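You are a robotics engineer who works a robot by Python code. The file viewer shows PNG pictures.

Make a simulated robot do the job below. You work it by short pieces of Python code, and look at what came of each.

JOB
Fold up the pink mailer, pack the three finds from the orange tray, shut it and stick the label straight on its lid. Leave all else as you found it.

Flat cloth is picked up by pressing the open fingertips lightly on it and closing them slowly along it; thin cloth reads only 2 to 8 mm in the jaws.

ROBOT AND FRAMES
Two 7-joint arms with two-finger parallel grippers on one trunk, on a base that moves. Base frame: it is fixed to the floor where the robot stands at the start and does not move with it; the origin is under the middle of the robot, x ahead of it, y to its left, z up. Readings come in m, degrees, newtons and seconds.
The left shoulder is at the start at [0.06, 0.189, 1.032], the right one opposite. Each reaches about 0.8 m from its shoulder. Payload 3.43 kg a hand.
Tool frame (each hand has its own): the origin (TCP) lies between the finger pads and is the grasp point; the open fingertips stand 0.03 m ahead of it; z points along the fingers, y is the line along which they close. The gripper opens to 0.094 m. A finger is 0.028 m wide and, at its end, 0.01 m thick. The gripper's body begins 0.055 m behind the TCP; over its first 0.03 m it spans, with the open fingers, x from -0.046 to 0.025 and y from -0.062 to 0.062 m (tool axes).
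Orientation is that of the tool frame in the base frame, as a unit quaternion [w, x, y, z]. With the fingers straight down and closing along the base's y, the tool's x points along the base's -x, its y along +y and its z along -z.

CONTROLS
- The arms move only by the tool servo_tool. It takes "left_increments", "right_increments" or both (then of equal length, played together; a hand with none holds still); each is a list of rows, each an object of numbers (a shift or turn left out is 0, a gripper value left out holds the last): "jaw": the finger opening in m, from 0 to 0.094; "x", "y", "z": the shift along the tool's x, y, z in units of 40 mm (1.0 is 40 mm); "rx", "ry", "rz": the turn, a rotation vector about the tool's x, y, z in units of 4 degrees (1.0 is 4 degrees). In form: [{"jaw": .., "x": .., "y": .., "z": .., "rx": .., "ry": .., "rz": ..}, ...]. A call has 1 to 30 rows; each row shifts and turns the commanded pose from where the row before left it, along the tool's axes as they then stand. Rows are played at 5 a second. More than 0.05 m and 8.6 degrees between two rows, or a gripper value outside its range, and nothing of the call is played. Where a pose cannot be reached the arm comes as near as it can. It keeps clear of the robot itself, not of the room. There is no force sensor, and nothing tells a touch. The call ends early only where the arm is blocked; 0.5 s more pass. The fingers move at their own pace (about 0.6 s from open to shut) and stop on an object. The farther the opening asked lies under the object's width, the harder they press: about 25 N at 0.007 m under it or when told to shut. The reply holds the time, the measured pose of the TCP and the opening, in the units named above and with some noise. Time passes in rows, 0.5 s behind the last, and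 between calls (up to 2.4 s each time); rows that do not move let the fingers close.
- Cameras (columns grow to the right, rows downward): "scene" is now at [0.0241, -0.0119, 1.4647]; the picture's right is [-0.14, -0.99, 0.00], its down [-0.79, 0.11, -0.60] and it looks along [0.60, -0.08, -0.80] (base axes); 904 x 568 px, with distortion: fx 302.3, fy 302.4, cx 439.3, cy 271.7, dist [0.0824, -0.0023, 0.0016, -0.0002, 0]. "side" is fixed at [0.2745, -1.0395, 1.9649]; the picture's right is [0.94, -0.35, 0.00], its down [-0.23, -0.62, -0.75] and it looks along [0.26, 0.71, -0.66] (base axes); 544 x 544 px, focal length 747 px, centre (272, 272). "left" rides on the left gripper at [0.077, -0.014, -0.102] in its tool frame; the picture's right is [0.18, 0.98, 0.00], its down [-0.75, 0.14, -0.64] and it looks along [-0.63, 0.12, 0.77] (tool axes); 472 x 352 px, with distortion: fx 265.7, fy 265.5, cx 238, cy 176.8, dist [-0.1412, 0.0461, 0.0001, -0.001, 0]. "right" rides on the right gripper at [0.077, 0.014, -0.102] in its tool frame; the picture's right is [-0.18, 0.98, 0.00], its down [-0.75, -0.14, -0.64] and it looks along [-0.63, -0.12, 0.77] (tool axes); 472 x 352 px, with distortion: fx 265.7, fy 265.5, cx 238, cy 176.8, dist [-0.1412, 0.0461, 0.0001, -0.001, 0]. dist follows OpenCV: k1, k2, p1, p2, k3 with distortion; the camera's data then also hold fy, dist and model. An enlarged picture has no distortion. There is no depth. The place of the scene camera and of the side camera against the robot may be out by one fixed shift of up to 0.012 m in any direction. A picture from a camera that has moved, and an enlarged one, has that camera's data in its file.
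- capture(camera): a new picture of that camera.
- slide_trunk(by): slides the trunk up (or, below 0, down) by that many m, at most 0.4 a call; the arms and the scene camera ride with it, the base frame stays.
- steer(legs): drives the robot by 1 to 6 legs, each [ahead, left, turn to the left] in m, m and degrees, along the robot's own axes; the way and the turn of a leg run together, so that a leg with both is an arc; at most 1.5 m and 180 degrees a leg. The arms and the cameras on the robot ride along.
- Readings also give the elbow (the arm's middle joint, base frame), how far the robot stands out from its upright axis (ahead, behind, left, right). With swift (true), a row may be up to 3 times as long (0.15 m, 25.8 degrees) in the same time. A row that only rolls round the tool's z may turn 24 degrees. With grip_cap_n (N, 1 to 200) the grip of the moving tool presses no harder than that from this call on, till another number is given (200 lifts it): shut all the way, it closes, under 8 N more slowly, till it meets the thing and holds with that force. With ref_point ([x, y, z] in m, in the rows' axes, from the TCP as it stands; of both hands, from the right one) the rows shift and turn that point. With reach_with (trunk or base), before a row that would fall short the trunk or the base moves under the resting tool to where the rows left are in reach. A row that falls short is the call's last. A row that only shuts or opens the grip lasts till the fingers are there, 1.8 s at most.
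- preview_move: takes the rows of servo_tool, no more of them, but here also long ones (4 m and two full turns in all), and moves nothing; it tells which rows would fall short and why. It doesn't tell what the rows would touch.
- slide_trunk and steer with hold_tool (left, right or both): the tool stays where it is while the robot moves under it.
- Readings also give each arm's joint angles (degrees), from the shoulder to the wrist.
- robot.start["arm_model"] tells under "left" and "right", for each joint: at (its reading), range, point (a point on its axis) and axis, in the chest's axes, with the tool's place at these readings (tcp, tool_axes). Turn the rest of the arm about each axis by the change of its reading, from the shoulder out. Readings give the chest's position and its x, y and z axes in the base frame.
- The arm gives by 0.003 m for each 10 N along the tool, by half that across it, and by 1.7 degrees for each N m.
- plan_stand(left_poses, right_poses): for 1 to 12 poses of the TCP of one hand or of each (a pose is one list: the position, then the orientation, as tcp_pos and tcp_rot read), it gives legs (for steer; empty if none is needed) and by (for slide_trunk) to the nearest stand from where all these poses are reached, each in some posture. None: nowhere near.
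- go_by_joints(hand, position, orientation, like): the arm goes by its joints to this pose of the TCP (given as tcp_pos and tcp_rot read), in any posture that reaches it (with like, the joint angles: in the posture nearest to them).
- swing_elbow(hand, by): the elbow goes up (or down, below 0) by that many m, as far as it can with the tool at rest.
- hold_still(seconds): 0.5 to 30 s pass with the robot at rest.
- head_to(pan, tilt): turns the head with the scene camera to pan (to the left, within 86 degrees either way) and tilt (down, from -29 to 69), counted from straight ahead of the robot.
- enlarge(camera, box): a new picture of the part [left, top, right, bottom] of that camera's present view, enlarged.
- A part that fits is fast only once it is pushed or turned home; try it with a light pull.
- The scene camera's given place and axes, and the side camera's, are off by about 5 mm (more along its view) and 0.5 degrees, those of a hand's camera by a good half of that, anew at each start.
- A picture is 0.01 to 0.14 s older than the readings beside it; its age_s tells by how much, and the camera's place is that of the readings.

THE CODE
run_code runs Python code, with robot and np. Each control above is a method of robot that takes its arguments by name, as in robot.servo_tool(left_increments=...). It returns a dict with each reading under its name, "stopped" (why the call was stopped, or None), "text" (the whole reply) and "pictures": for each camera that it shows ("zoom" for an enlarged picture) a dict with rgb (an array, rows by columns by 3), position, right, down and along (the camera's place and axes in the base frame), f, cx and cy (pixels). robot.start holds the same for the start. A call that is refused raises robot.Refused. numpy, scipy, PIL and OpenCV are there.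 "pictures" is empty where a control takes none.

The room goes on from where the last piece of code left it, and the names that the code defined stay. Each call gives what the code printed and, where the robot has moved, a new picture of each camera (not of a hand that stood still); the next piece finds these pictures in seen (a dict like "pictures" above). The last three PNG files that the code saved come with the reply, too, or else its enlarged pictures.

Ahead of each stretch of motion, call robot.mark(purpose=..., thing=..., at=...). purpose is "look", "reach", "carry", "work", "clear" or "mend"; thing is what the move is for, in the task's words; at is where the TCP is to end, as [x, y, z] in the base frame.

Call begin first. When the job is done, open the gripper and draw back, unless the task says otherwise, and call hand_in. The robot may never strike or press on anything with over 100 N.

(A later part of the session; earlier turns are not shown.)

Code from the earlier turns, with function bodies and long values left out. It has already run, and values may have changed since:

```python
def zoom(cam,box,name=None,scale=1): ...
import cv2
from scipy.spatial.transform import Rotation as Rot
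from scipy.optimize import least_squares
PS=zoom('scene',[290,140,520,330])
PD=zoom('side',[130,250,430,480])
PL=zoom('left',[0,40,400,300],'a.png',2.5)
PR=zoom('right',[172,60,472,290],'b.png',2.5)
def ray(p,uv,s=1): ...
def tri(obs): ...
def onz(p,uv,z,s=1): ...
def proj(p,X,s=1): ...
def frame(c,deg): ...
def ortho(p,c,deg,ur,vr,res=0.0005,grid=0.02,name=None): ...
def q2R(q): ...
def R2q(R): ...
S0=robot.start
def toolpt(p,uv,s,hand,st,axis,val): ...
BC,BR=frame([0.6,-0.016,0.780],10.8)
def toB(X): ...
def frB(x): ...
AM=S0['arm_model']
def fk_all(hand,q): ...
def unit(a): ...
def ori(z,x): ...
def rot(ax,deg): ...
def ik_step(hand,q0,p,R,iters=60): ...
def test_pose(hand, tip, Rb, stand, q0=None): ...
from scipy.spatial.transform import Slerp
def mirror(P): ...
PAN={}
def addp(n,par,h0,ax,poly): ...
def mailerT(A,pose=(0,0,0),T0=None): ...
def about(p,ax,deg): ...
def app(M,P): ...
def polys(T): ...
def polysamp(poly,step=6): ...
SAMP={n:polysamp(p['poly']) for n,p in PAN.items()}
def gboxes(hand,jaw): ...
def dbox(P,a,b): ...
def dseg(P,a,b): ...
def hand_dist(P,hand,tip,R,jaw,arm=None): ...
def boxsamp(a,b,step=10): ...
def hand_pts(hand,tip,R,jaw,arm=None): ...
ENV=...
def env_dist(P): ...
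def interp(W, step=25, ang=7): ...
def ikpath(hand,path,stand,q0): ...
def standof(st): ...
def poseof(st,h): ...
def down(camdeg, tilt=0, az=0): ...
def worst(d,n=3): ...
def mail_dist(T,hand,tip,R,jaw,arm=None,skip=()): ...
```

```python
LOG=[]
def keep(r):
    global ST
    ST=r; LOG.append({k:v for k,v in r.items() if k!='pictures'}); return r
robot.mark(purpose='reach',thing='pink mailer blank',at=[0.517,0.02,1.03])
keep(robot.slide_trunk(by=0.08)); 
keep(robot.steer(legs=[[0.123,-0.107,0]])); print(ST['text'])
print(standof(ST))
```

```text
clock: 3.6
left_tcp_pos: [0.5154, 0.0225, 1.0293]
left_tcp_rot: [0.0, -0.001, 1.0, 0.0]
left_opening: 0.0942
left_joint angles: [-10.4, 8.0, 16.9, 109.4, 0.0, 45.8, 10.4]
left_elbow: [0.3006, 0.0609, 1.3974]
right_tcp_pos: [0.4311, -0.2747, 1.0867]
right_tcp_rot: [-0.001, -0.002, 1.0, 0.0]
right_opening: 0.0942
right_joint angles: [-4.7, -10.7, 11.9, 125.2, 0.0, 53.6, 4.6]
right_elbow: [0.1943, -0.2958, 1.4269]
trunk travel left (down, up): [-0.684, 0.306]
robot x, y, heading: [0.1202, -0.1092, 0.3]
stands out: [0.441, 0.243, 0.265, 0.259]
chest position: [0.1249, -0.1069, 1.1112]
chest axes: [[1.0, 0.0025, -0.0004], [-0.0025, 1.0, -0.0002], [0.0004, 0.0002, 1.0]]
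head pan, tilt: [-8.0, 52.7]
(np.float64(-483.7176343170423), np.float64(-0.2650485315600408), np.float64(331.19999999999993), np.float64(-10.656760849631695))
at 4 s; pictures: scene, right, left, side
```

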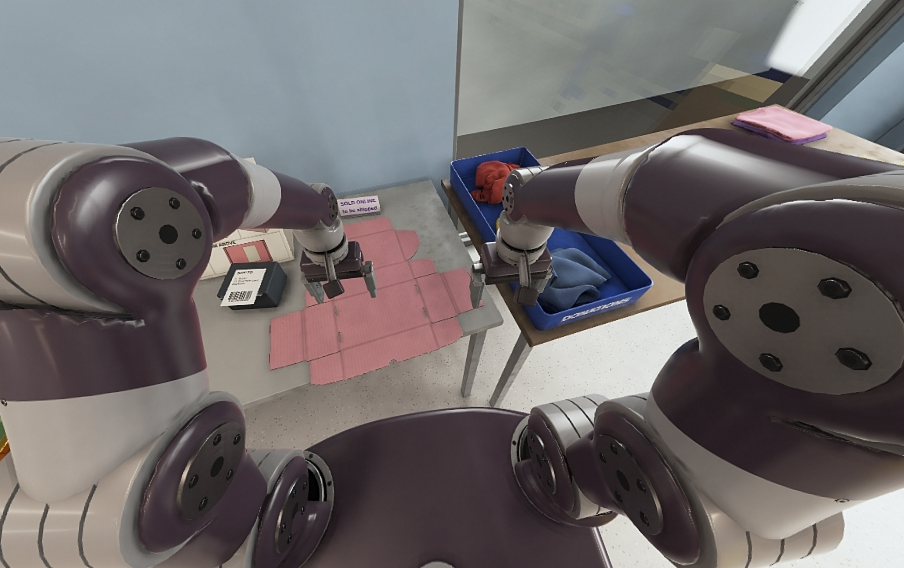

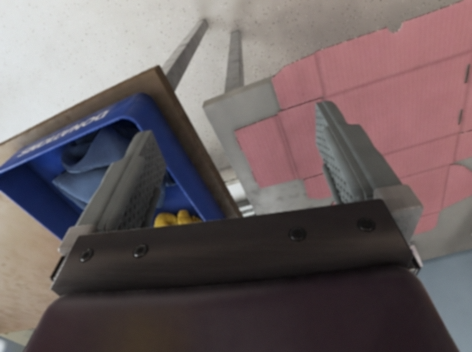

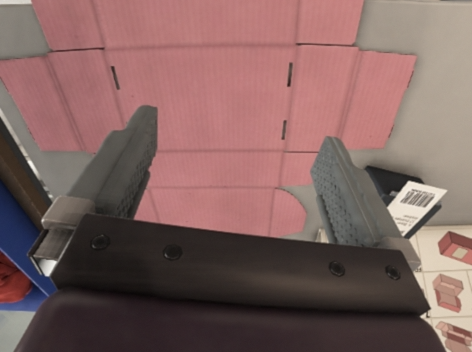

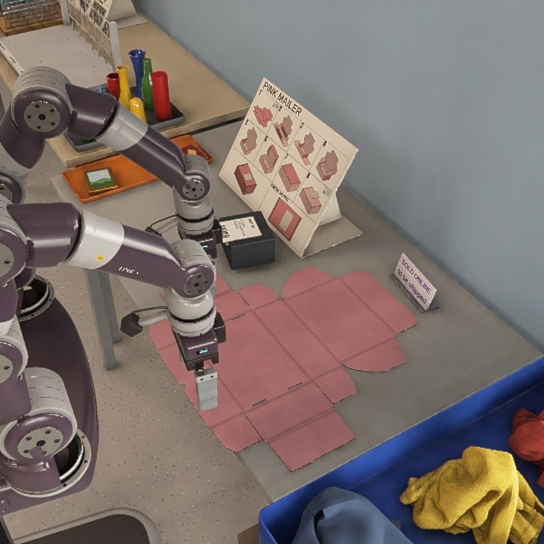

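```python
CAL={}
CAL['L1']=(zoom('left',[0,0,472,240],'a.png',2.5),ST)
CAL['R1']=(zoom('right',[190,0,472,240],'b.png',2.5),ST)
CAL['S1']=(zoom('scene',[260,220,510,400],'c.png',1.5),ST)
CMD={h:poseof(ST,h) for h in('left','right')}
def rows_of(h,path,start=None):
    tip,R,j=CMD[h] if start is None else start;p=tip-30*R[:,2];rows=[]
    for t2,R2,j2 in path:
        p2=np.array(t2,float)-30*R2[:,2];d=R.T@(p2-p)/40;rv=np.degrees(Rot.from_matrix(R.T@R2).as_rotvec())/4
        rows.append(dict(x=float(d[0]),y=float(d[1]),z=float(d[2]),rx=float(rv[0]),ry=float(rv[1]),rz=float(rv[2]),jaw=float(np.clip(j2/1000,0,0.094))));p,R=p2,R2
    return rows
def padded(L,R):
    n=max(len(L) if L else 0,len(R) if R else 0)
    f=lambda P:None if not P else list(P)+[P[-1]]*(n-len(P))
    return f(L),f(R),n
def preview(L=None,R=None):
    L,R,n=padded(L,R);k=int(np.ceil(n/30));a={}
    sub=lambda P:[P[i] for i in sorted(set(list(range(k-1,n,k))+[n-1]))][-30:]
    if L:a['left_increments']=rows_of('left',sub(L))
    if R:a['right_increments']=rows_of('right',sub(R))
    r=robot.preview_move(**a);print('PREVIEW',r['text']);return r
def report():
    for h in('left','right'):
        tip,R,j=poseof(ST,h);c=CMD[h]
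        print(h,'tip',tip.round(1),'err',(tip-c[0]).round(1),'rot',np.degrees(Rot.from_matrix(R@c[1].T).as_rotvec()).round(1),'jaw',round(j,1),'q',ST[h+'_joint angles'])
    print('t',ST['clock'],'stand',np.round(standof(ST),1),'stopped',ST['stopped'])
def run(L=None,R=None,**kw):
    L,R,n=padded(L,R);k=int(np.ceil(n/30));m=int(np.ceil(n/k))
    for i in range(0,n,m):
        a={}
        if L:a['left_increments']=rows_of('left',L[i:i+m])
        if R:a['right_increments']=rows_of('right',R[i:i+m])
        r=keep(robot.servo_tool(**a,**kw))
        if L:CMD['left']=L[i:i+m][-1][:3]
        if R:CMD['right']=R[i:i+m][-1][:3]
        if r['stopped']: print('STOPPED',r['stopped'],r['text'][:600]);break
    report();return r
def mark(purpose,thing,pose):
    robot.mark(purpose=purpose,thing=thing,at=[round(float(x),4) for x in frB(np.array(pose[0])-30*pose[1][:,2])])
def shoulder(h,stand=None):
    s=standof(ST) if stand is None else stand
    return np.array(s[:3])+rot((0,0,1),s[3])@np.array([59.3,189 if h=='left' else -189,0])
def azim(h,tip,stand=None):
    d=np.array(tip)-shoulder(h,stand);return np.degrees(np.arctan2(d[1],d[0]))
def inpl(h,tip,cam,tilt,jaw,stand=None): return (np.array(tip,float),down(cam,tilt,azim(h,tip,stand)),jaw)
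def smooth(W,n,ease=True):
    # smooth curve through waypoints, n rows
    from scipy.interpolate import PchipInterpolator
    from scipy.spatial.transform import RotationSpline
    P=np.array([w[0] for w in W],float);Rs=Rot.from_matrix([w[1] for w in W])
    d=np.r_[0,np.cumsum([max(np.linalg.norm(P[i+1]-P[i]),np.degrees((Rs[i].inv()*Rs[i+1]).magnitude())*4,1) for i in range(len(W)-1)])]
    t=np.arange(1,n+1)/n
    if ease: t=t-0.6*np.sin(2*np.pi*t)/(2*np.pi)
    t=np.clip(t*d[-1],0,d[-1])
    p=PchipInterpolator(d,P)(t);R=Slerp(d,Rs)(t).as_matrix();j=np.interp(t,d,[w[2] for w in W])
    return [(p[i],R[i],j[i]) for i in range(n)]
def maxstep(h,P):
    r=rows_of(h,P);return round(max(40*np.linalg.norm([x['x'],x['y'],x['z']]) for x in r),1),round(max(4*np.linalg.norm([x['rx'],x['ry'],x['rz']]) for x in r),1)
def check(L=None,R=None,T=None,every=2,stand=None):
    L,R,n=padded(L,R);stand=standof(ST) if stand is None else stand;P={'left':L or [CMD['left']]*n,'right':R or [CMD['right']]*n}
    IK={h:ikpath(h,P[h],stand,ST[h+'_joint angles']) for h in P}
    for h,X in(('left',L),('right',R)):
        if X: print(h,'maxstep',maxstep(h,X))
    for i in sorted(set(list(range(0,n,every))+[n-1])):
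        s='%2d'%i
        for h,X in(('left',L),('right',R)):
            q,e,arm=IK[h][i];Ti=T[i] if isinstance(T,list) else T
            if X:
                s+=' | %s %s e%.0f '%(h[0].upper(),q.round(0).astype(int),e)+worst(env_dist(hand_pts(h,*P[h][i],arm)),1)
            else: s+=' | '+h[0].upper()
            if Ti is not None: s+=' '+worst(mail_dist(Ti,h,*P[h][i],arm),2)
        s+=' | hh '+worst(hand_dist(hand_pts('right',*P['right'][i],IK['right'][i][2]),'left',*P['left'][i],IK['left'][i][2]),1)
        print(s)
    return IK
print(CMD)
PLa=smooth([CMD['left'],(np.array([100,80,110.]),down(105),30),(np.array([140,85,35.]),down(90),0)],18)
PRa=smooth([CMD['right'],inpl('right',(-175,-110,110),178,12,40),inpl('right',(-180,-60,25),180,28,0)],18)
check(PLa,PRa,mailerT({}));preview(PLa,PRa);
```

```text
{'left': (array([-75.8873,  53.6705, 219.3   ]), array([[-0.9827,  0.1854,  0.    ],
       [ 0.1854,  0.9827,  0.    ],
       [ 0.    ,  0.    , -1.    ]]), 94.2), 'right': (array([-214.4428, -222.4579,  276.7001]), array([[-0.983 ,  0.1835, -0.002 ],
       [ 0.1835,  0.983 ,  0.0004],
       [ 0.002 ,  0.    , -1.    ]]), 94.2)}
left maxstep (np.float64(25.2), np.float64(7.6))
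right maxstep (np.float64(26.5), np.float64(3.8))
 0 | L [-10  11  14 110   0  46   8] e0 table:219 base/f+:219 front/f-:219 | R [ -5  -5   4 130   0  51   5] e0 bin:188 earFR/f+:274 front/f+:277 | hh F-:183
 2 | L [ -8  16   9 110   0  46   1] e0 table:215 base/f+:215 front/f-:215 | R [ -8  -1   0 134   1  46   6] e0 bin:184 earFR/f+:259 front/f+:261 | hh F-:187
 4 | L [ -7  22   5 107   0  46  -9] e0 printer:203 base/f+:207 outL/f+:207 | R [-11   1   3 135   1  38   8] e0 bin:181 earFR/f+:235 front/f+:236 | hh body:191
 6 | L [ -4  30   2 101   0  47 -24] e0 printer:179 base/f+:189 outL/f+:190 | R [-16   3   9 135   2  28  10] e0 bin:186 front/f+:200 earFR/f+:200 | hh body:198
 8 | L [ -2  40   0  93   0  47 -40] e0 printer:160 base/f+:160 back/f+:160 | R [-22   6  17 133   3  15  12] e0 table:157 earFR/f-:155 front/f+:157 | hh elb:202
10 | L [ -1  49  -2  84   0  48 -57] e0 table:126 base/f-:126 back/f+:126 | R [-27  11  25 130   2   2  17] e0 table:114 earFR/f-:111 front/f-:111 | hh elb:190
12 | L [  0  58  -3  76   0  49 -68] e0 table:94 back/f+:94 base/f-:95 | R [-31   0  53 117  -5  -9  26] e0 table:79 front/f-:73 earFR/f-:75 | hh elb:205
14 | L [  1  64  -4  70   0  49 -75] e0 table:64 back/f+:64 lid/f+:65 | R [-34   7  55 117  -2 -23  25] e0 table:57 front/f-:49 earFR/f-:60 | hh elb:203
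16 | L [  1  69  -4  66   0  50 -79] e0 table:43 back/f+:43 lid/f+:44 | R [-36  11  57 116  -1 -31  26] e0 table:45 front/f-:35 earFR/f-:59 | hh elb:200
17 | L [  1  71  -5  64   0  50 -80] e0 table:35 back/f+:35 lid/f+:36 | R [-37  13  58 115   0 -34  26] e0 table:42 front/f-:30 earFR/f-:60 | hh elb:199
PREVIEW every row is in reach
at 4 s; pictures: scene, side, a.png, b.png, c.png
```

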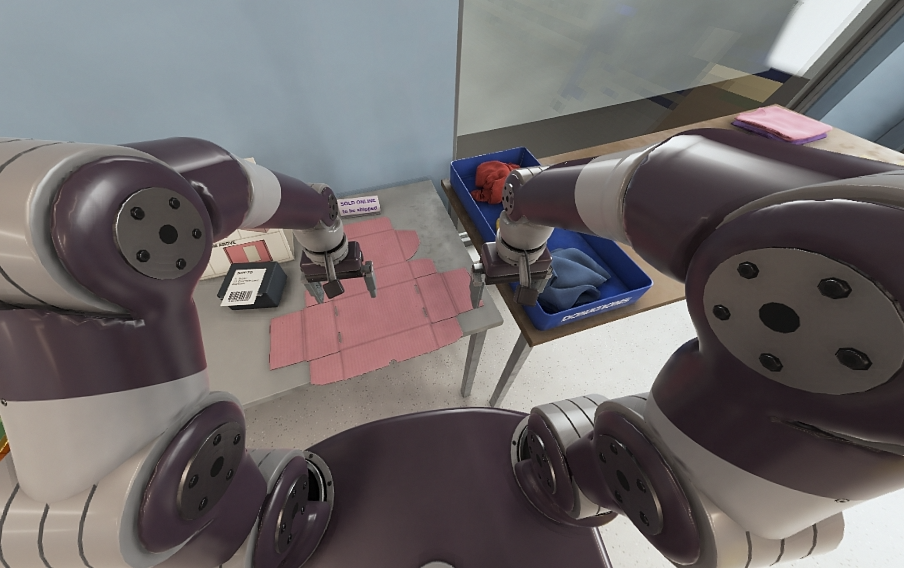

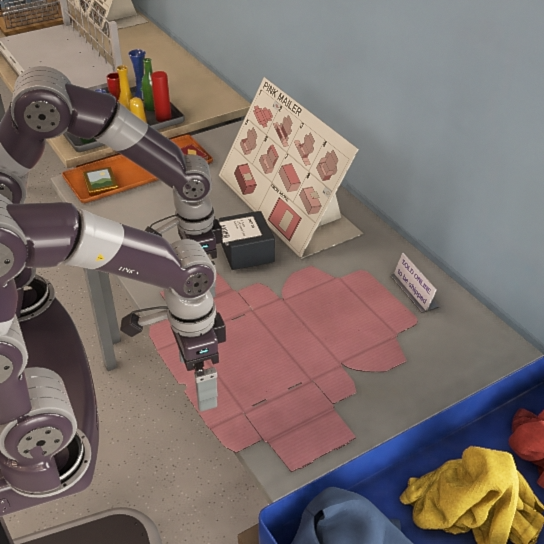

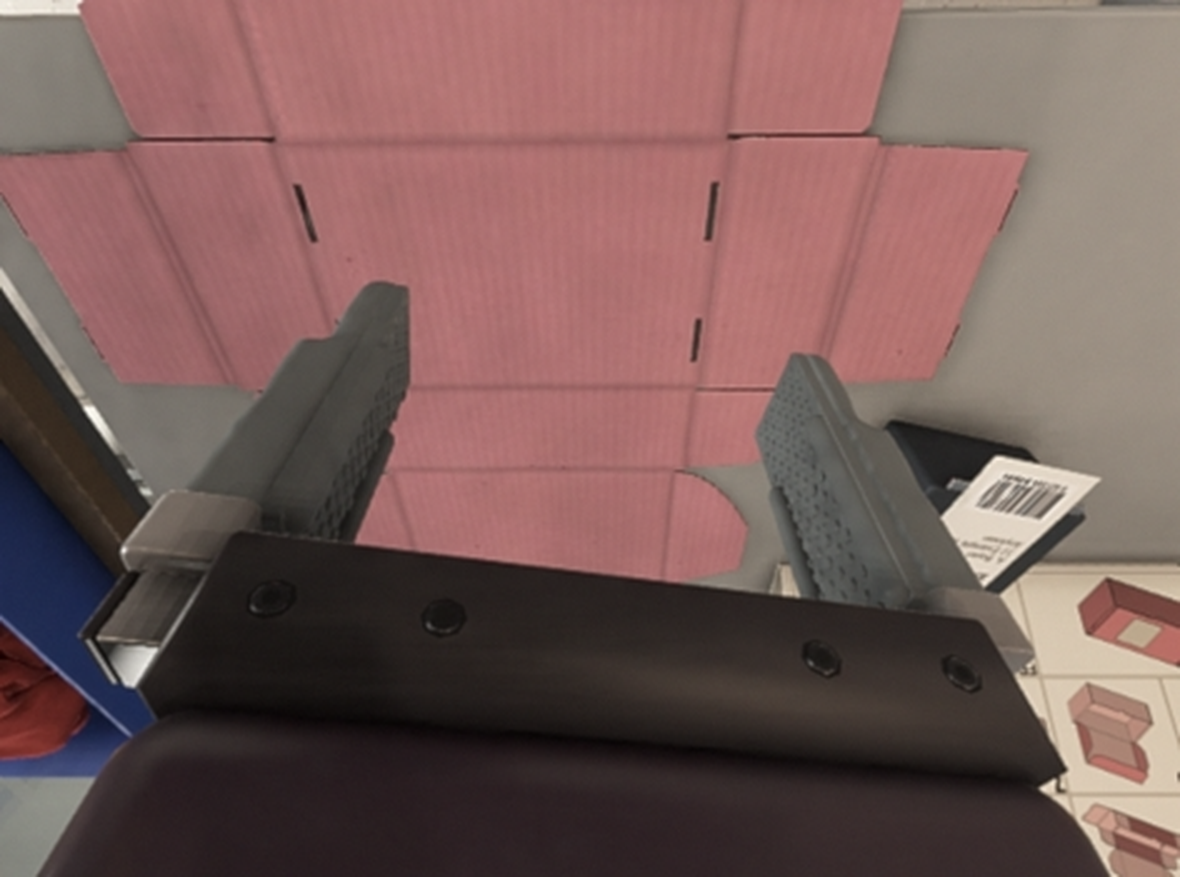

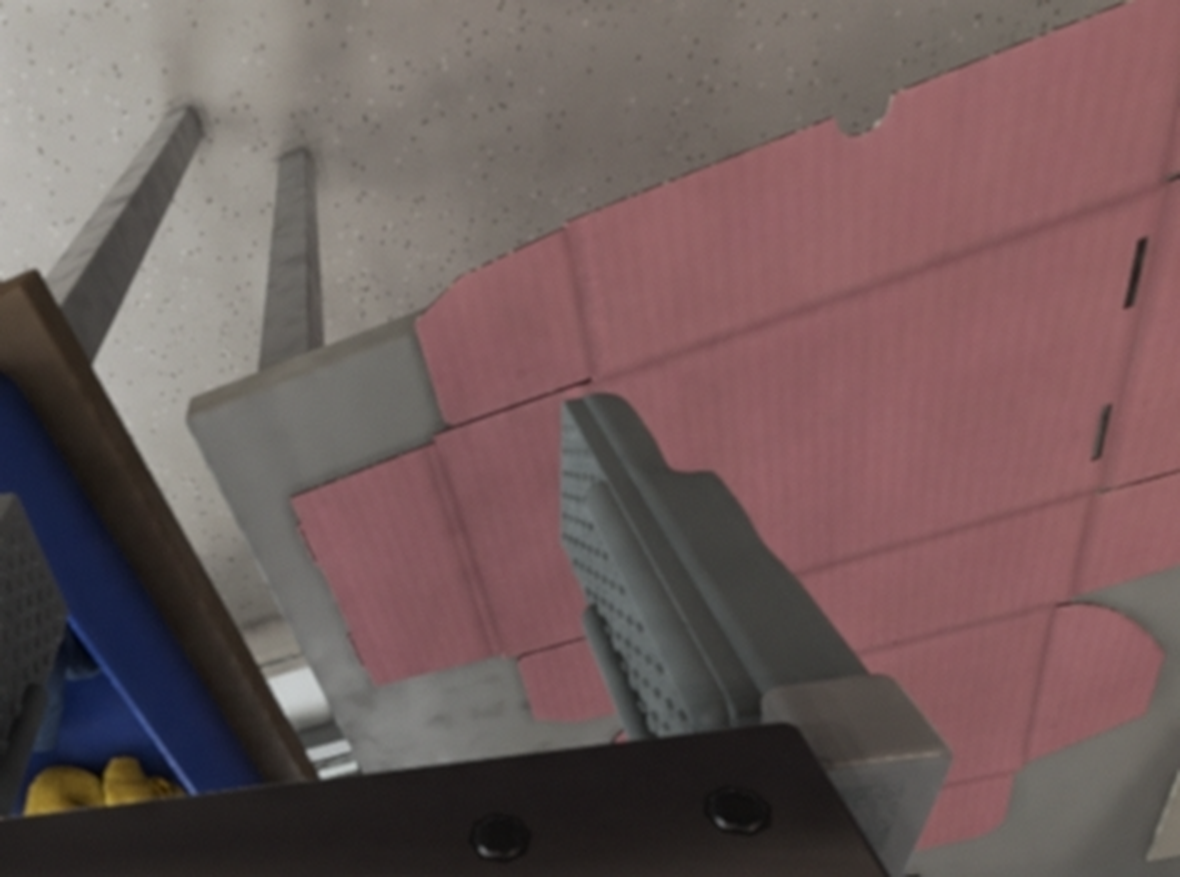

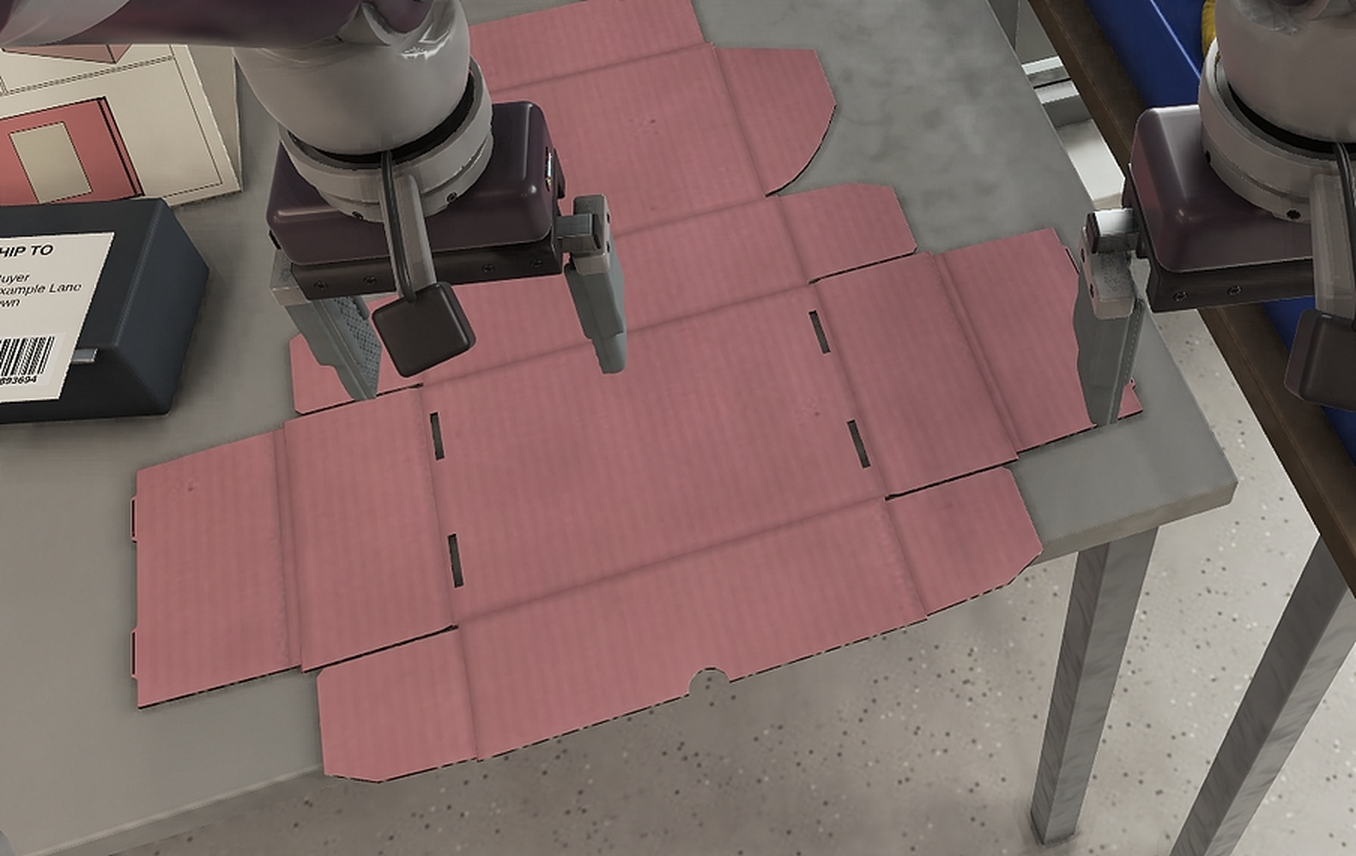

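```python
mark('reach','pink mailer blank (back wall and front edge)',PLa[-1])
run(PLa,PRa)
CAL['L2']=(zoom('left',[0,0,472,240],'a.png',2.5),ST)
CAL['R2']=(zoom('right',[0,0,472,240],'b.png',2.5),ST)
```

```text
left tip [139.4  83.8  34.1] err [-0.6 -1.2 -0.9] rot [-0.1  0.5  0.1] jaw 0.0 q [1.1, 65.3, 8.5, 55.0, 0.2, 51.4, -80.4]
right tip [-180.6  -59.3   25.6] err [-0.6  0.7  0.6] rot [-0.2  0.1 -0.2] jaw 0.1 q [-37.1, 17.9, 52.4, 119.0, 0.7, -37.2, 25.9]
t 8.3 stand [-483.2   -0.3  334.8  -10.7] stopped None
at 8 s; pictures: scene, right, left, side, a.png, b.png
```

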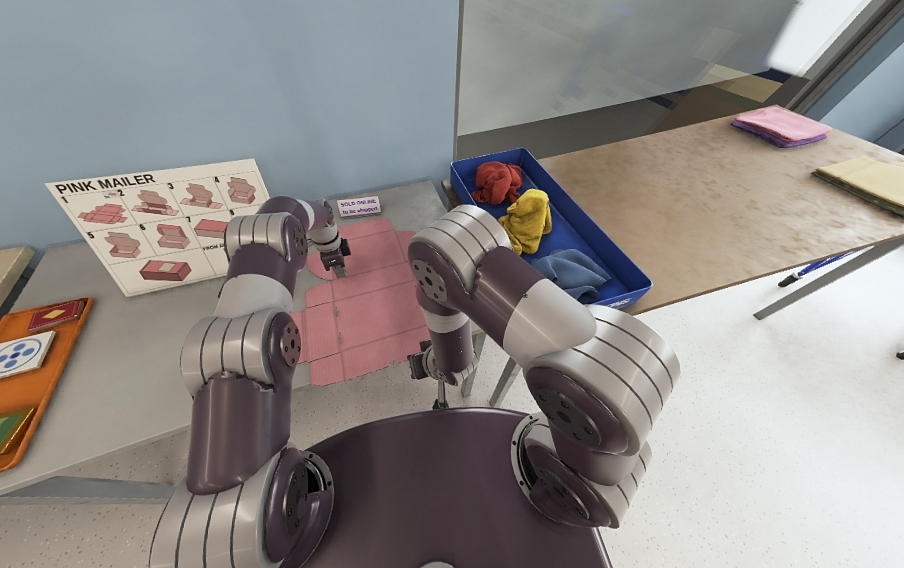

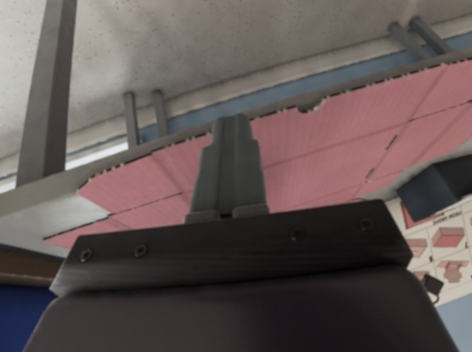

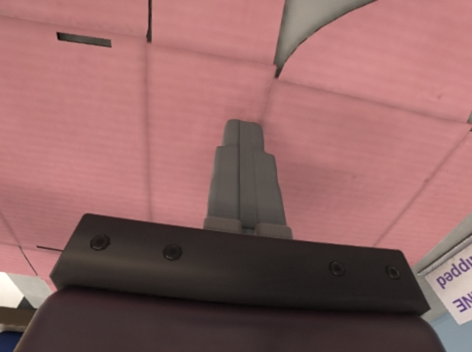

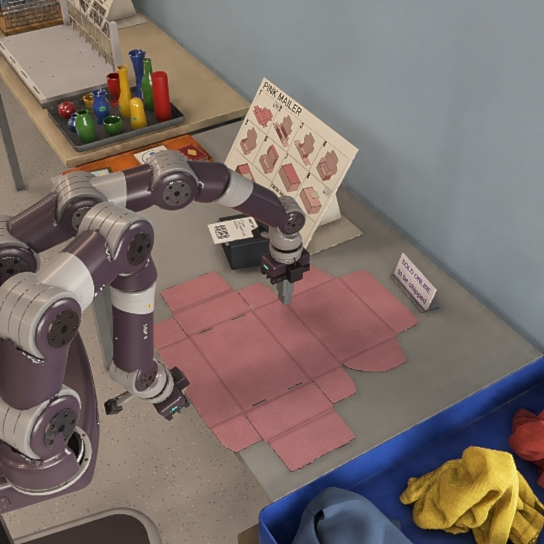

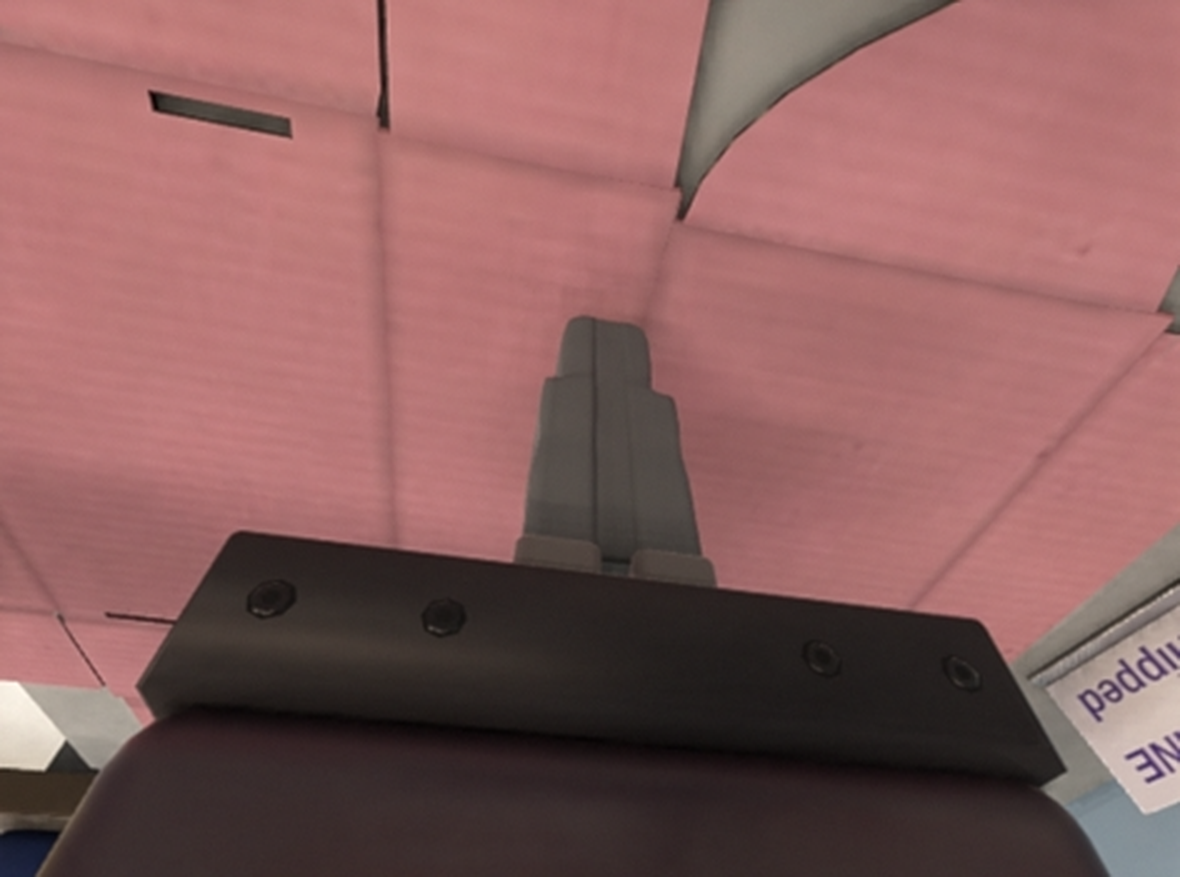

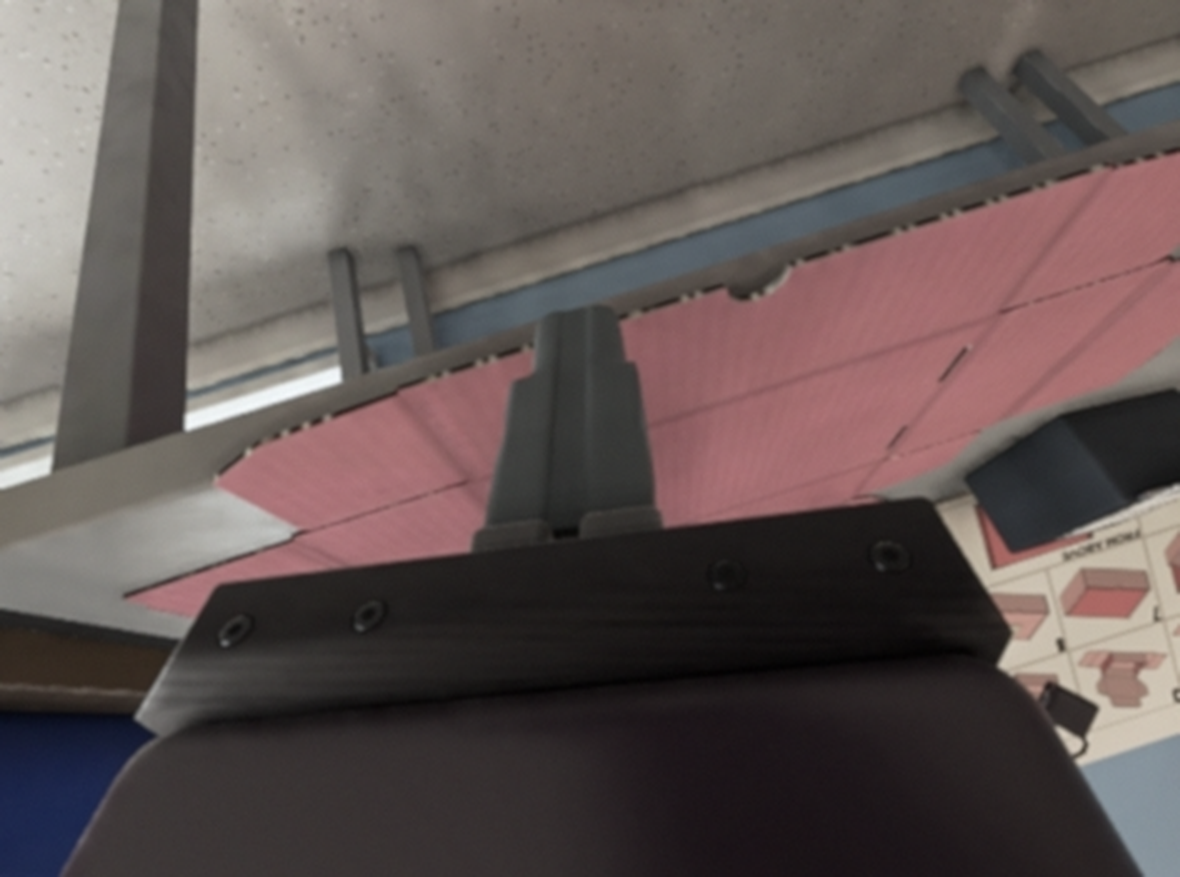

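```python
zoom('scene',[40,150,280,300],'a.png',1.5)
SIDE2=zoom('side',[240,220,340,320],'b.png',2)
SC2=zoom('scene',[290,215,380,300],'c.png',1.5)
VIEWS=[('scene',PS,1.5,S0,dict(sRN=(904,526),sRF=(859,436),RN=(933,569),LF=(497,480),RF=(847,396),eL=(434,793),iRF=(1069,352),iLN=(258,738))),
('side',PD,2,S0,dict(sRN=(469,682),sLN=(272,422),sLF=(393,371),sRF=(598,621),RN=(413,717),LN=(211,441),LF=(443,343),RF=(662,599),eL=(72,403),iLN=(108,283),iLF=(312,203),iRN=(586,930),iRF=(819,807),eR=(385,861))),
('left',PL,2.5,S0,dict(sLN=(588,446),sLF=(605,563),sRN=(108,448),LN=(590,378),RN=(50,382),eL=(756,252),iLF=(897,596))),
('right',PR,2.5,S0,dict(sLN=(901,419),sRN=(412,546),LN=(916,351),RN=(382,499),eL=(1138,172),eR=(205,456),iRN=(104,585))),
('left',CAL['L1'][0],2.5,CAL['L1'][1],dict(sLN=(711,211),sLF=(696,340),sRN=(305,213),LN=(729,135),RN=(274,140),LF=(696,390),iLN=(1028,151),iLF=(934,378),iRF=(119,381))),
('right',CAL['R1'][0],2.5,CAL['R1'][1],dict(sLN=(1135,272),sLF=(1101,432),RN=(590,381),LF=(1099,491),iRN=(291,498),iRF=(375,685),eR=(417,320))),
('scene',CAL['S1'][0],1.5,CAL['S1'][1],dict(sLF=(437,435),sLN=(456,560),sRF=(820,331),sRN=(860,444),LF=(423,384),LN=(457,627),RF=(810,283),RN=(886,498),iLF=(137,471),iLN=(139,706),iRF=(1055,228),iRN=(1142,410),eL=(325,773),eR=(1042,549))),
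('left',CAL['L2'][0],2.5,CAL['L2'][1],dict(sLF=(221,114),LF=(384,128))),
('right',CAL['R2'][0],2.5,CAL['R2'][1],dict(sLN=(954,363),sLF=(898,437),RN=(467,483),LN=(1002,312),eR=(217,481),iRN=(123,597)))]
def corr(p,c):
    # c: shift (m) and turn (rad) in the camera's own axes
    A=np.stack([p['right'],p['down'],p['along']],1);u,_,vt=np.linalg.svd(A);A=u@vt
    B=A@Rot.from_rotvec(c[3:6]).as_matrix();q=dict(p)
    q.update(position=p['position']+A@c[:3],right=B[:,0],down=B[:,1],along=B[:,2]);return q
CAMS=['left','right','scene','side'];FN=sorted({k for v in VIEWS for k in v[4]})
X0={k:onz(PD,VIEWS[1][4][k],0.783,2)[:2] for k in FN}
TOOLOBS=[]
def unpack(x):
    return {c:x[6*i:6*i+6] for i,c in enumerate(CAMS)},x[24],{k:x[25+2*i:27+2*i] for i,k in enumerate(FN)},x[25+2*len(FN):].reshape(-1,6)
def resid(x,zfix=None):
    C,z,F,V=unpack(x);r=[]
    for i,(cam,p,s,st,obs) in enumerate(VIEWS):
        q=corr(p,C[cam]+V[i]);ks=list(obs)
        r+=list((proj(q,np.array([[*F[k],z] for k in ks]),s)-np.array([obs[k] for k in ks])).ravel()/2)
        r+=list(V[i][:3]/0.0005)+list(V[i][3:]/np.radians(0.08))
    for cam,p,s,st,h,pt,uv,sg in TOOLOBS:
        tip,R,j=poseof(st,h);r+=list((proj(corr(p,C[cam]),frB(tip+R@np.array(pt,float)),s)[0]-uv)/sg)
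    for c in CAMS:
        r+=list(C[c][:3]/(0.003 if c in('left','right') else 0.008))+list(C[c][3:]/np.radians(0.3 if c in('left','right') else 0.5))
    if zfix is not None: r.append((z-zfix)/0.0004)
    return np.array(r)
x0=np.r_[np.zeros(24),0.78,np.concatenate([X0[k] for k in FN]),np.zeros(6*len(VIEWS))]
def solve(zfix=None):
    global C,ZT,F
    sol=least_squares(resid,x0,args=(zfix,),x_scale=0.001);C,ZT,F,V=unpack(sol.x)
    cov=np.linalg.inv(sol.jac.T@sol.jac);sd=np.sqrt(np.diag(cov))
    print('rms',np.sqrt(np.mean(sol.fun**2)),'z',ZT,'+-',sd[24],'xy sd',sd[25:27])
    for c in CAMS: print(c,(C[c][:3]*1000).round(1),np.degrees(C[c][3:]).round(2))
    for k in FN: print(k,toB([*F[k],ZT]).round(1),end='; ')
    return sol
sol=solve()
```

```text
rms 0.4324045266555088 z 0.7813583021248693 +- 0.0018576784015544572 xy sd [0.001  0.0011]
left [-0.8 -2.2 -1.7] [ 0.14 -0.23  0.15]
right [ 0.7 -0.1 -6.4] [ 0.09  0.15 -0.05]
scene [ 1.   6.5 11.2] [ 0.21 -0.03 -0.29]
side [-1.2  3.7  4.2] [0.01 0.1  0.37]
LF [ 79.1 122.4   1.4]; LN [-82.6 122.7   1.4]; RF [  79.4 -120.8    1.4]; RN [ -81.7 -121.4    1.4]; eL [-140.8  196.     1.4]; eR [-140.2 -193.     1.4]; iLF [ 71.2 285.8   1.4]; iLN [-74.8 284.9   1.4]; iRF [  71.1 -283.8    1.4]; iRN [ -74.4 -283.     1.4]; sLF [ 40.  118.1   1.4]; sLN [-43.6 117.9   1.4]; sRF [  40.6 -116.     1.4]; sRN [ -43.6 -116.3    1.4];
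at 8 s; pictures: a.png, b.png, c.png
```

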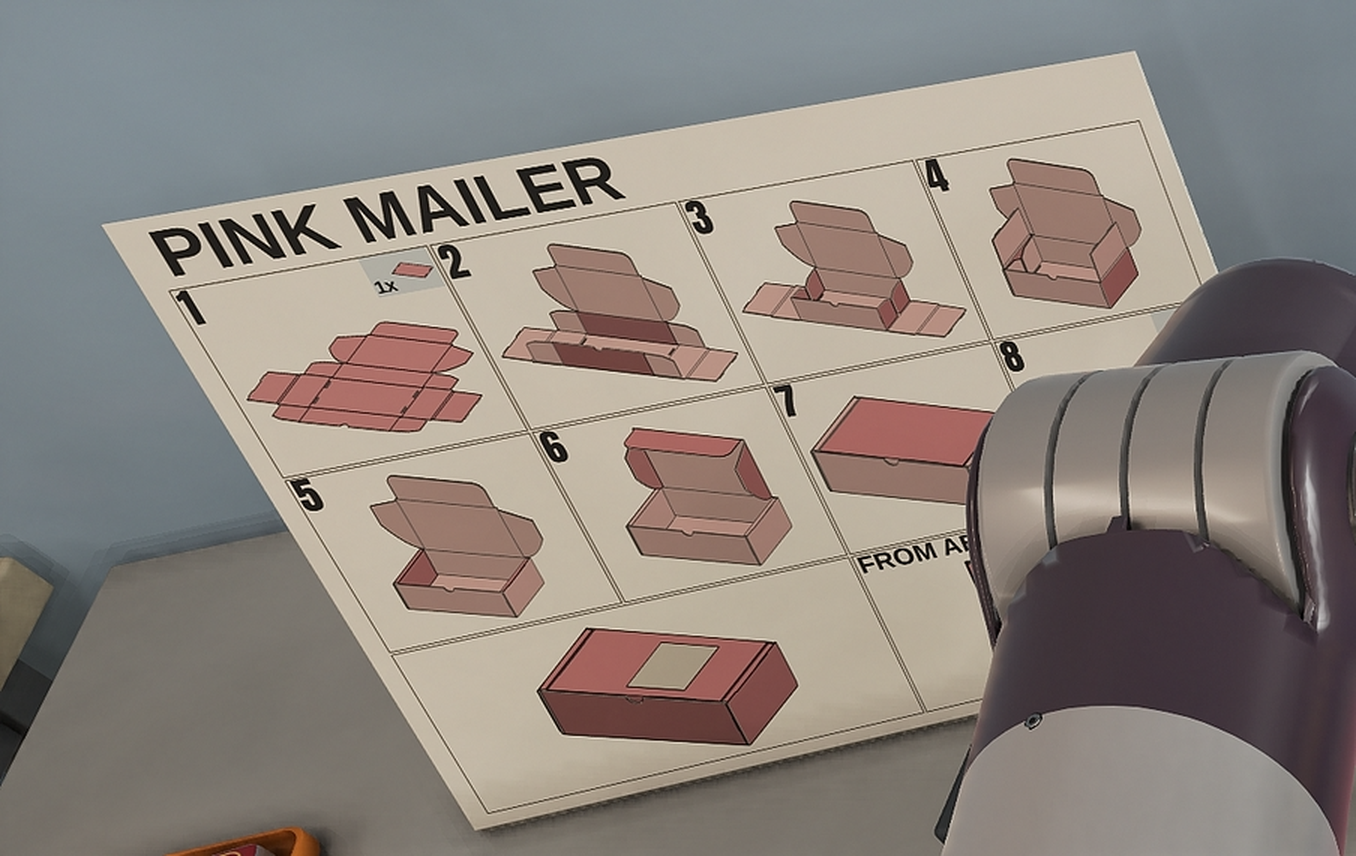

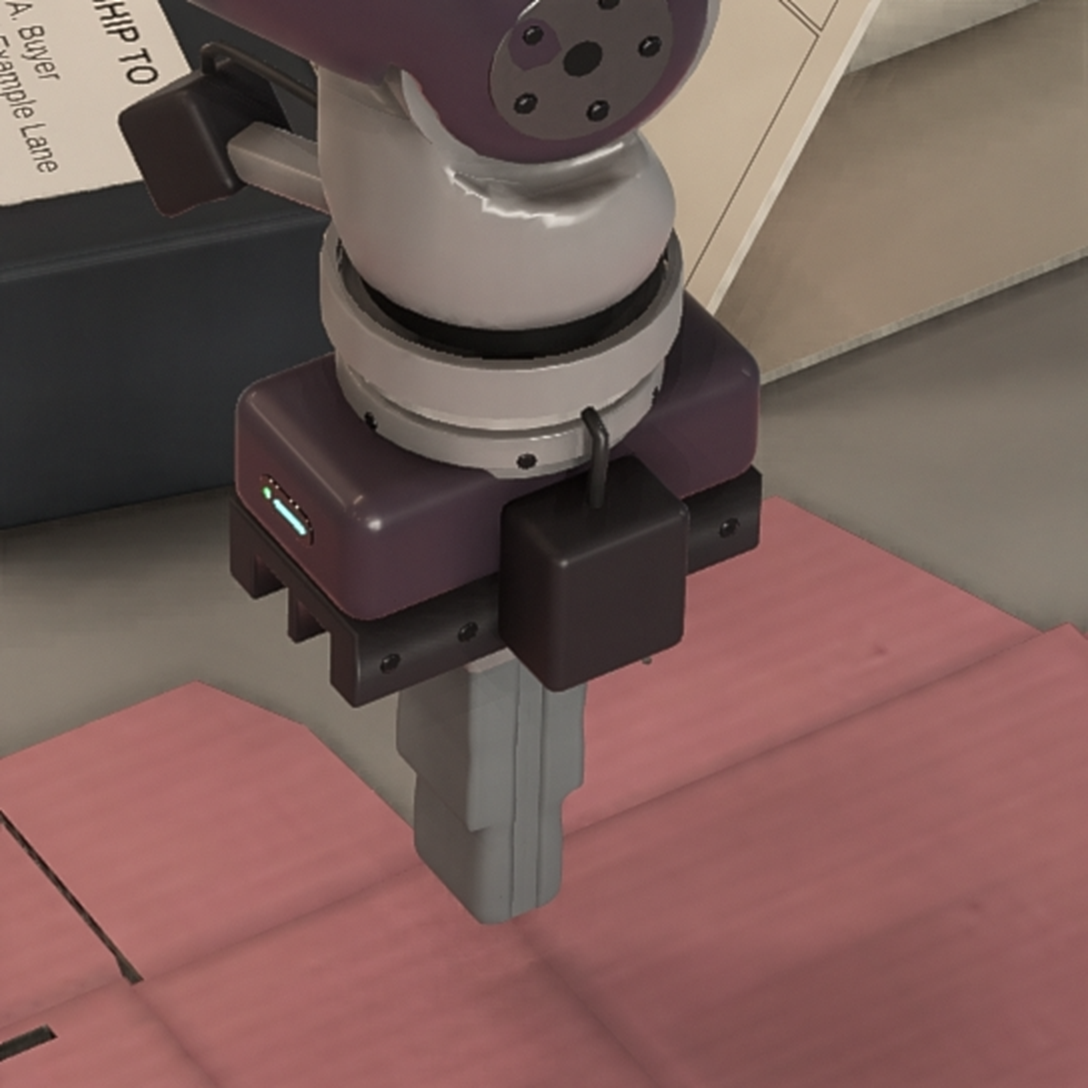

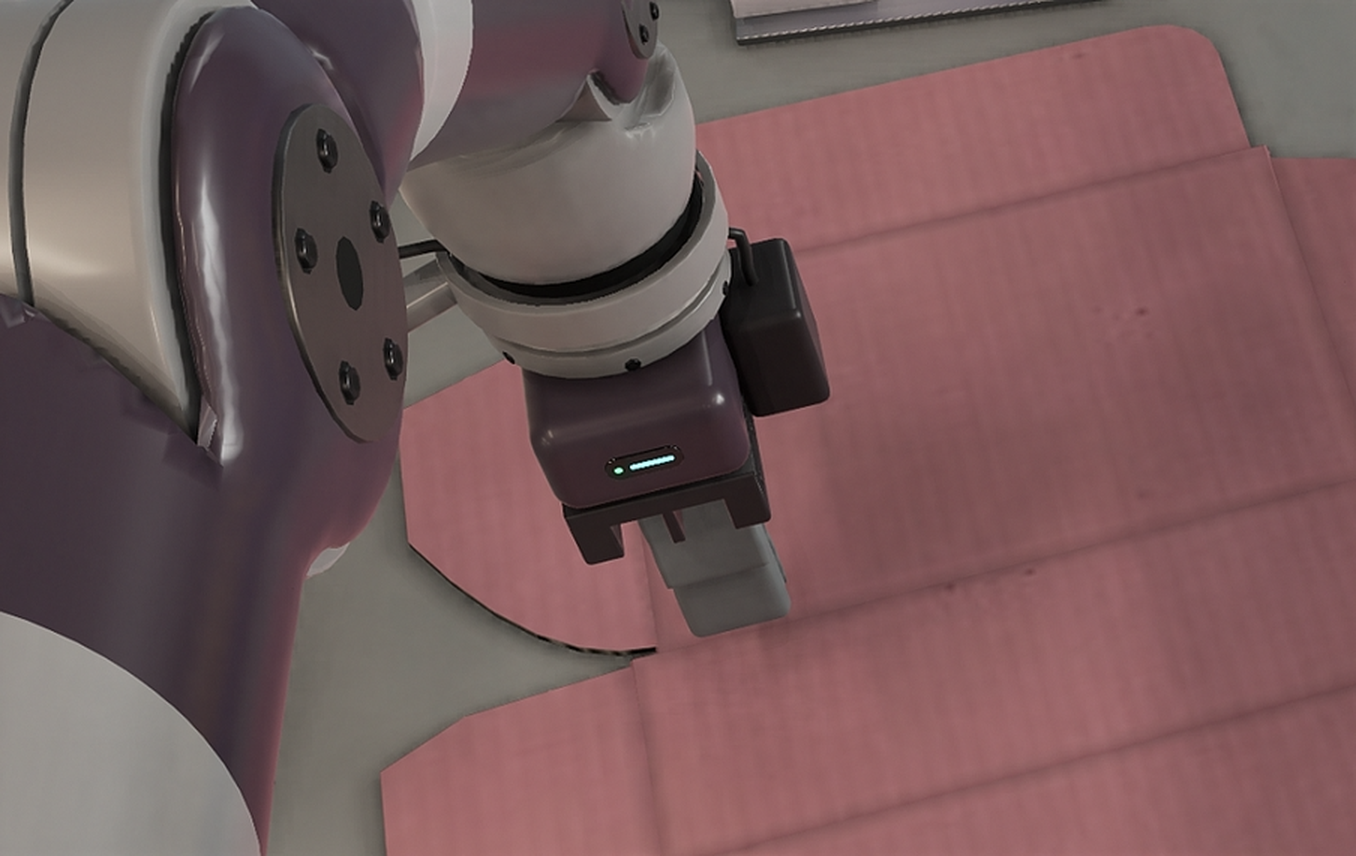

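```python
TOOLOBS+=[('side',SIDE2,2,ST,'left',(-13,0,-1),(527,915),6),('scene',SC2,1.5,ST,'left',(0,-9,-1),(746,629),6),
('left',CAL['L2'][0],2.5,ST,'left',(13,0,-1),(595,319),5),('right',CAL['R2'][0],2.5,ST,'right',(13,0,-1),(572,308),5)]
sol=solve()
def at_point(pt,loc,R,jaw): return (np.array(pt,float)-R@np.array(loc,float),R,jaw)
def lifter(th,eng,tilt,v=-62,rad=238,h='right'):
    c=np.array([79-rad*np.cos(np.radians(th)),v,rad*np.sin(np.radians(th))])
    tip=c
    for _ in range(3):
        R=down(180,tilt,azim(h,tip));tip=c-R@np.array([-14,0,-eng])
    return (tip,R,0)
p0=lifter(-1.5,24,28);print(p0[0])
PLb=interp([CMD['left'],(np.array([138,85,8.]),down(90),0,12),(np.array([138,85,-2.5]),down(90),0,4)])
PRb=smooth([CMD['right'],(p0[0]+[-6,0,12],p0[1],0),p0],6)
check(PLb,PRb,mailerT({}),1)
```

```text
rms 0.44919257920267397 z 0.782724018248641 +- 0.001164291714765116 xy sd [0.0009 0.0008]
left [-0.2 -1.6 -2.6] [ 0.07 -0.23  0.17]
right [ 1.9  1.  -6.7] [ 0.11  0.14 -0.03]
scene [ 0.8  6.2 10.8] [ 0.25 -0.08 -0.25]
side [-2.5  3.3  4.9] [0.09 0.07 0.36]
LF [ 79.6 122.8   2.7]; LN [-82.2 123.3   2.7]; RF [  79.7 -120.     2.7]; RN [ -81.5 -120.6    2.7]; eL [-140.4  196.5    2.7]; eR [-139.9 -192.2    2.7]; iLF [ 71.7 286.4   2.7]; iLN [-74.3 285.4   2.7]; iRF [  71.3 -282.9    2.7]; iRN [ -74.1 -282.1    2.7]; sLF [ 40.5 118.6   2.7]; sLN [-43.2 118.5   2.7]; sRF [  40.9 -115.2    2.7]; sRN [ -43.3 -115.5    2.7]; [-161.3806  -56.5735  -33.3685]
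left maxstep (np.float64(9.0), np.float64(0.0))
right maxstep (np.float64(15.4), np.float64(0.1))
 0 | L [  1  67   6  57   0  50 -80] e0 table:26 back/f+:26 lid/f+:27 | R [-37  20  53 117   0 -38  26] e0 table:38 front/f-:25 earFR/f-:58 | hh elb:187
 1 | L [  1  69   4  58   0  49 -80] e0 table:17 back/f+:17 lid/f+:19 | R [-37  22  54 115   0 -39  26] e0 table:30 front/f-:15 earFR/f-:56 | hh elb:183
 2 | L [  1  71   3  59   0  48 -80] e0 table:8 back/f+:8 lid/f+:12 | R [-37  25  54 112   0 -40  26] e0 table:23 front/f-:3 earFR/F-:51 | hh elb:176
 3 | L [  1  72   1  59   0  47 -80] e0 table:4 back/f+:4 lid/f+:10 | R [-37  28  55 109   0 -40  25] e0 table:18 front/f+:4 earFR/F-:47 | hh elb:171
 4 | L [  1  73   0  60   0  47 -80] e0 table:1 back/f+:1 lid/f+:9 | R [-36  30  55 107   0 -40  25] e0 table:14 front/f+:4 earFR/F-:45 | hh elb:167
 5 | L [  1  74  -1  60   0  47 -80] e0 table:-2 back/f-:-2 lid/f+:9 | R [-36  31  55 106   0 -40  25] e0 table:11 front/F+:4 earFR/F-:44 | hh elb:166
at 8 s; pictures: none, as the robot has not moved
```

```python
PRb=smooth([CMD['right'],(np.array([-178,-59,-8.]),p0[1],0),p0],6)
mark('reach','pink mailer blank (hold back wall, get under front edge)',PLb[-1])
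run(PLb,PRb)
```

```text
left tip [139.4  85.    2.6] err [ 1.4 -0.   5.1] rot [0.  0.  0.2] jaw 0.0 q [1.0, 69.5, 8.9, 52.5, 0.0, 49.2, -80.2]
right tip [-162.7  -56.   -31. ] err [-1.3  0.5  2.3] rot [-0.  -0.2 -0.1] jaw 0.1 q [-36.0, 31.1, 55.3, 105.9, 0.3, -40.3, 25.1]
t 9.9 stand [-485.3    0.1  335.8  -10.6] stopped None
at 10 s; pictures: scene, right, left, side
```

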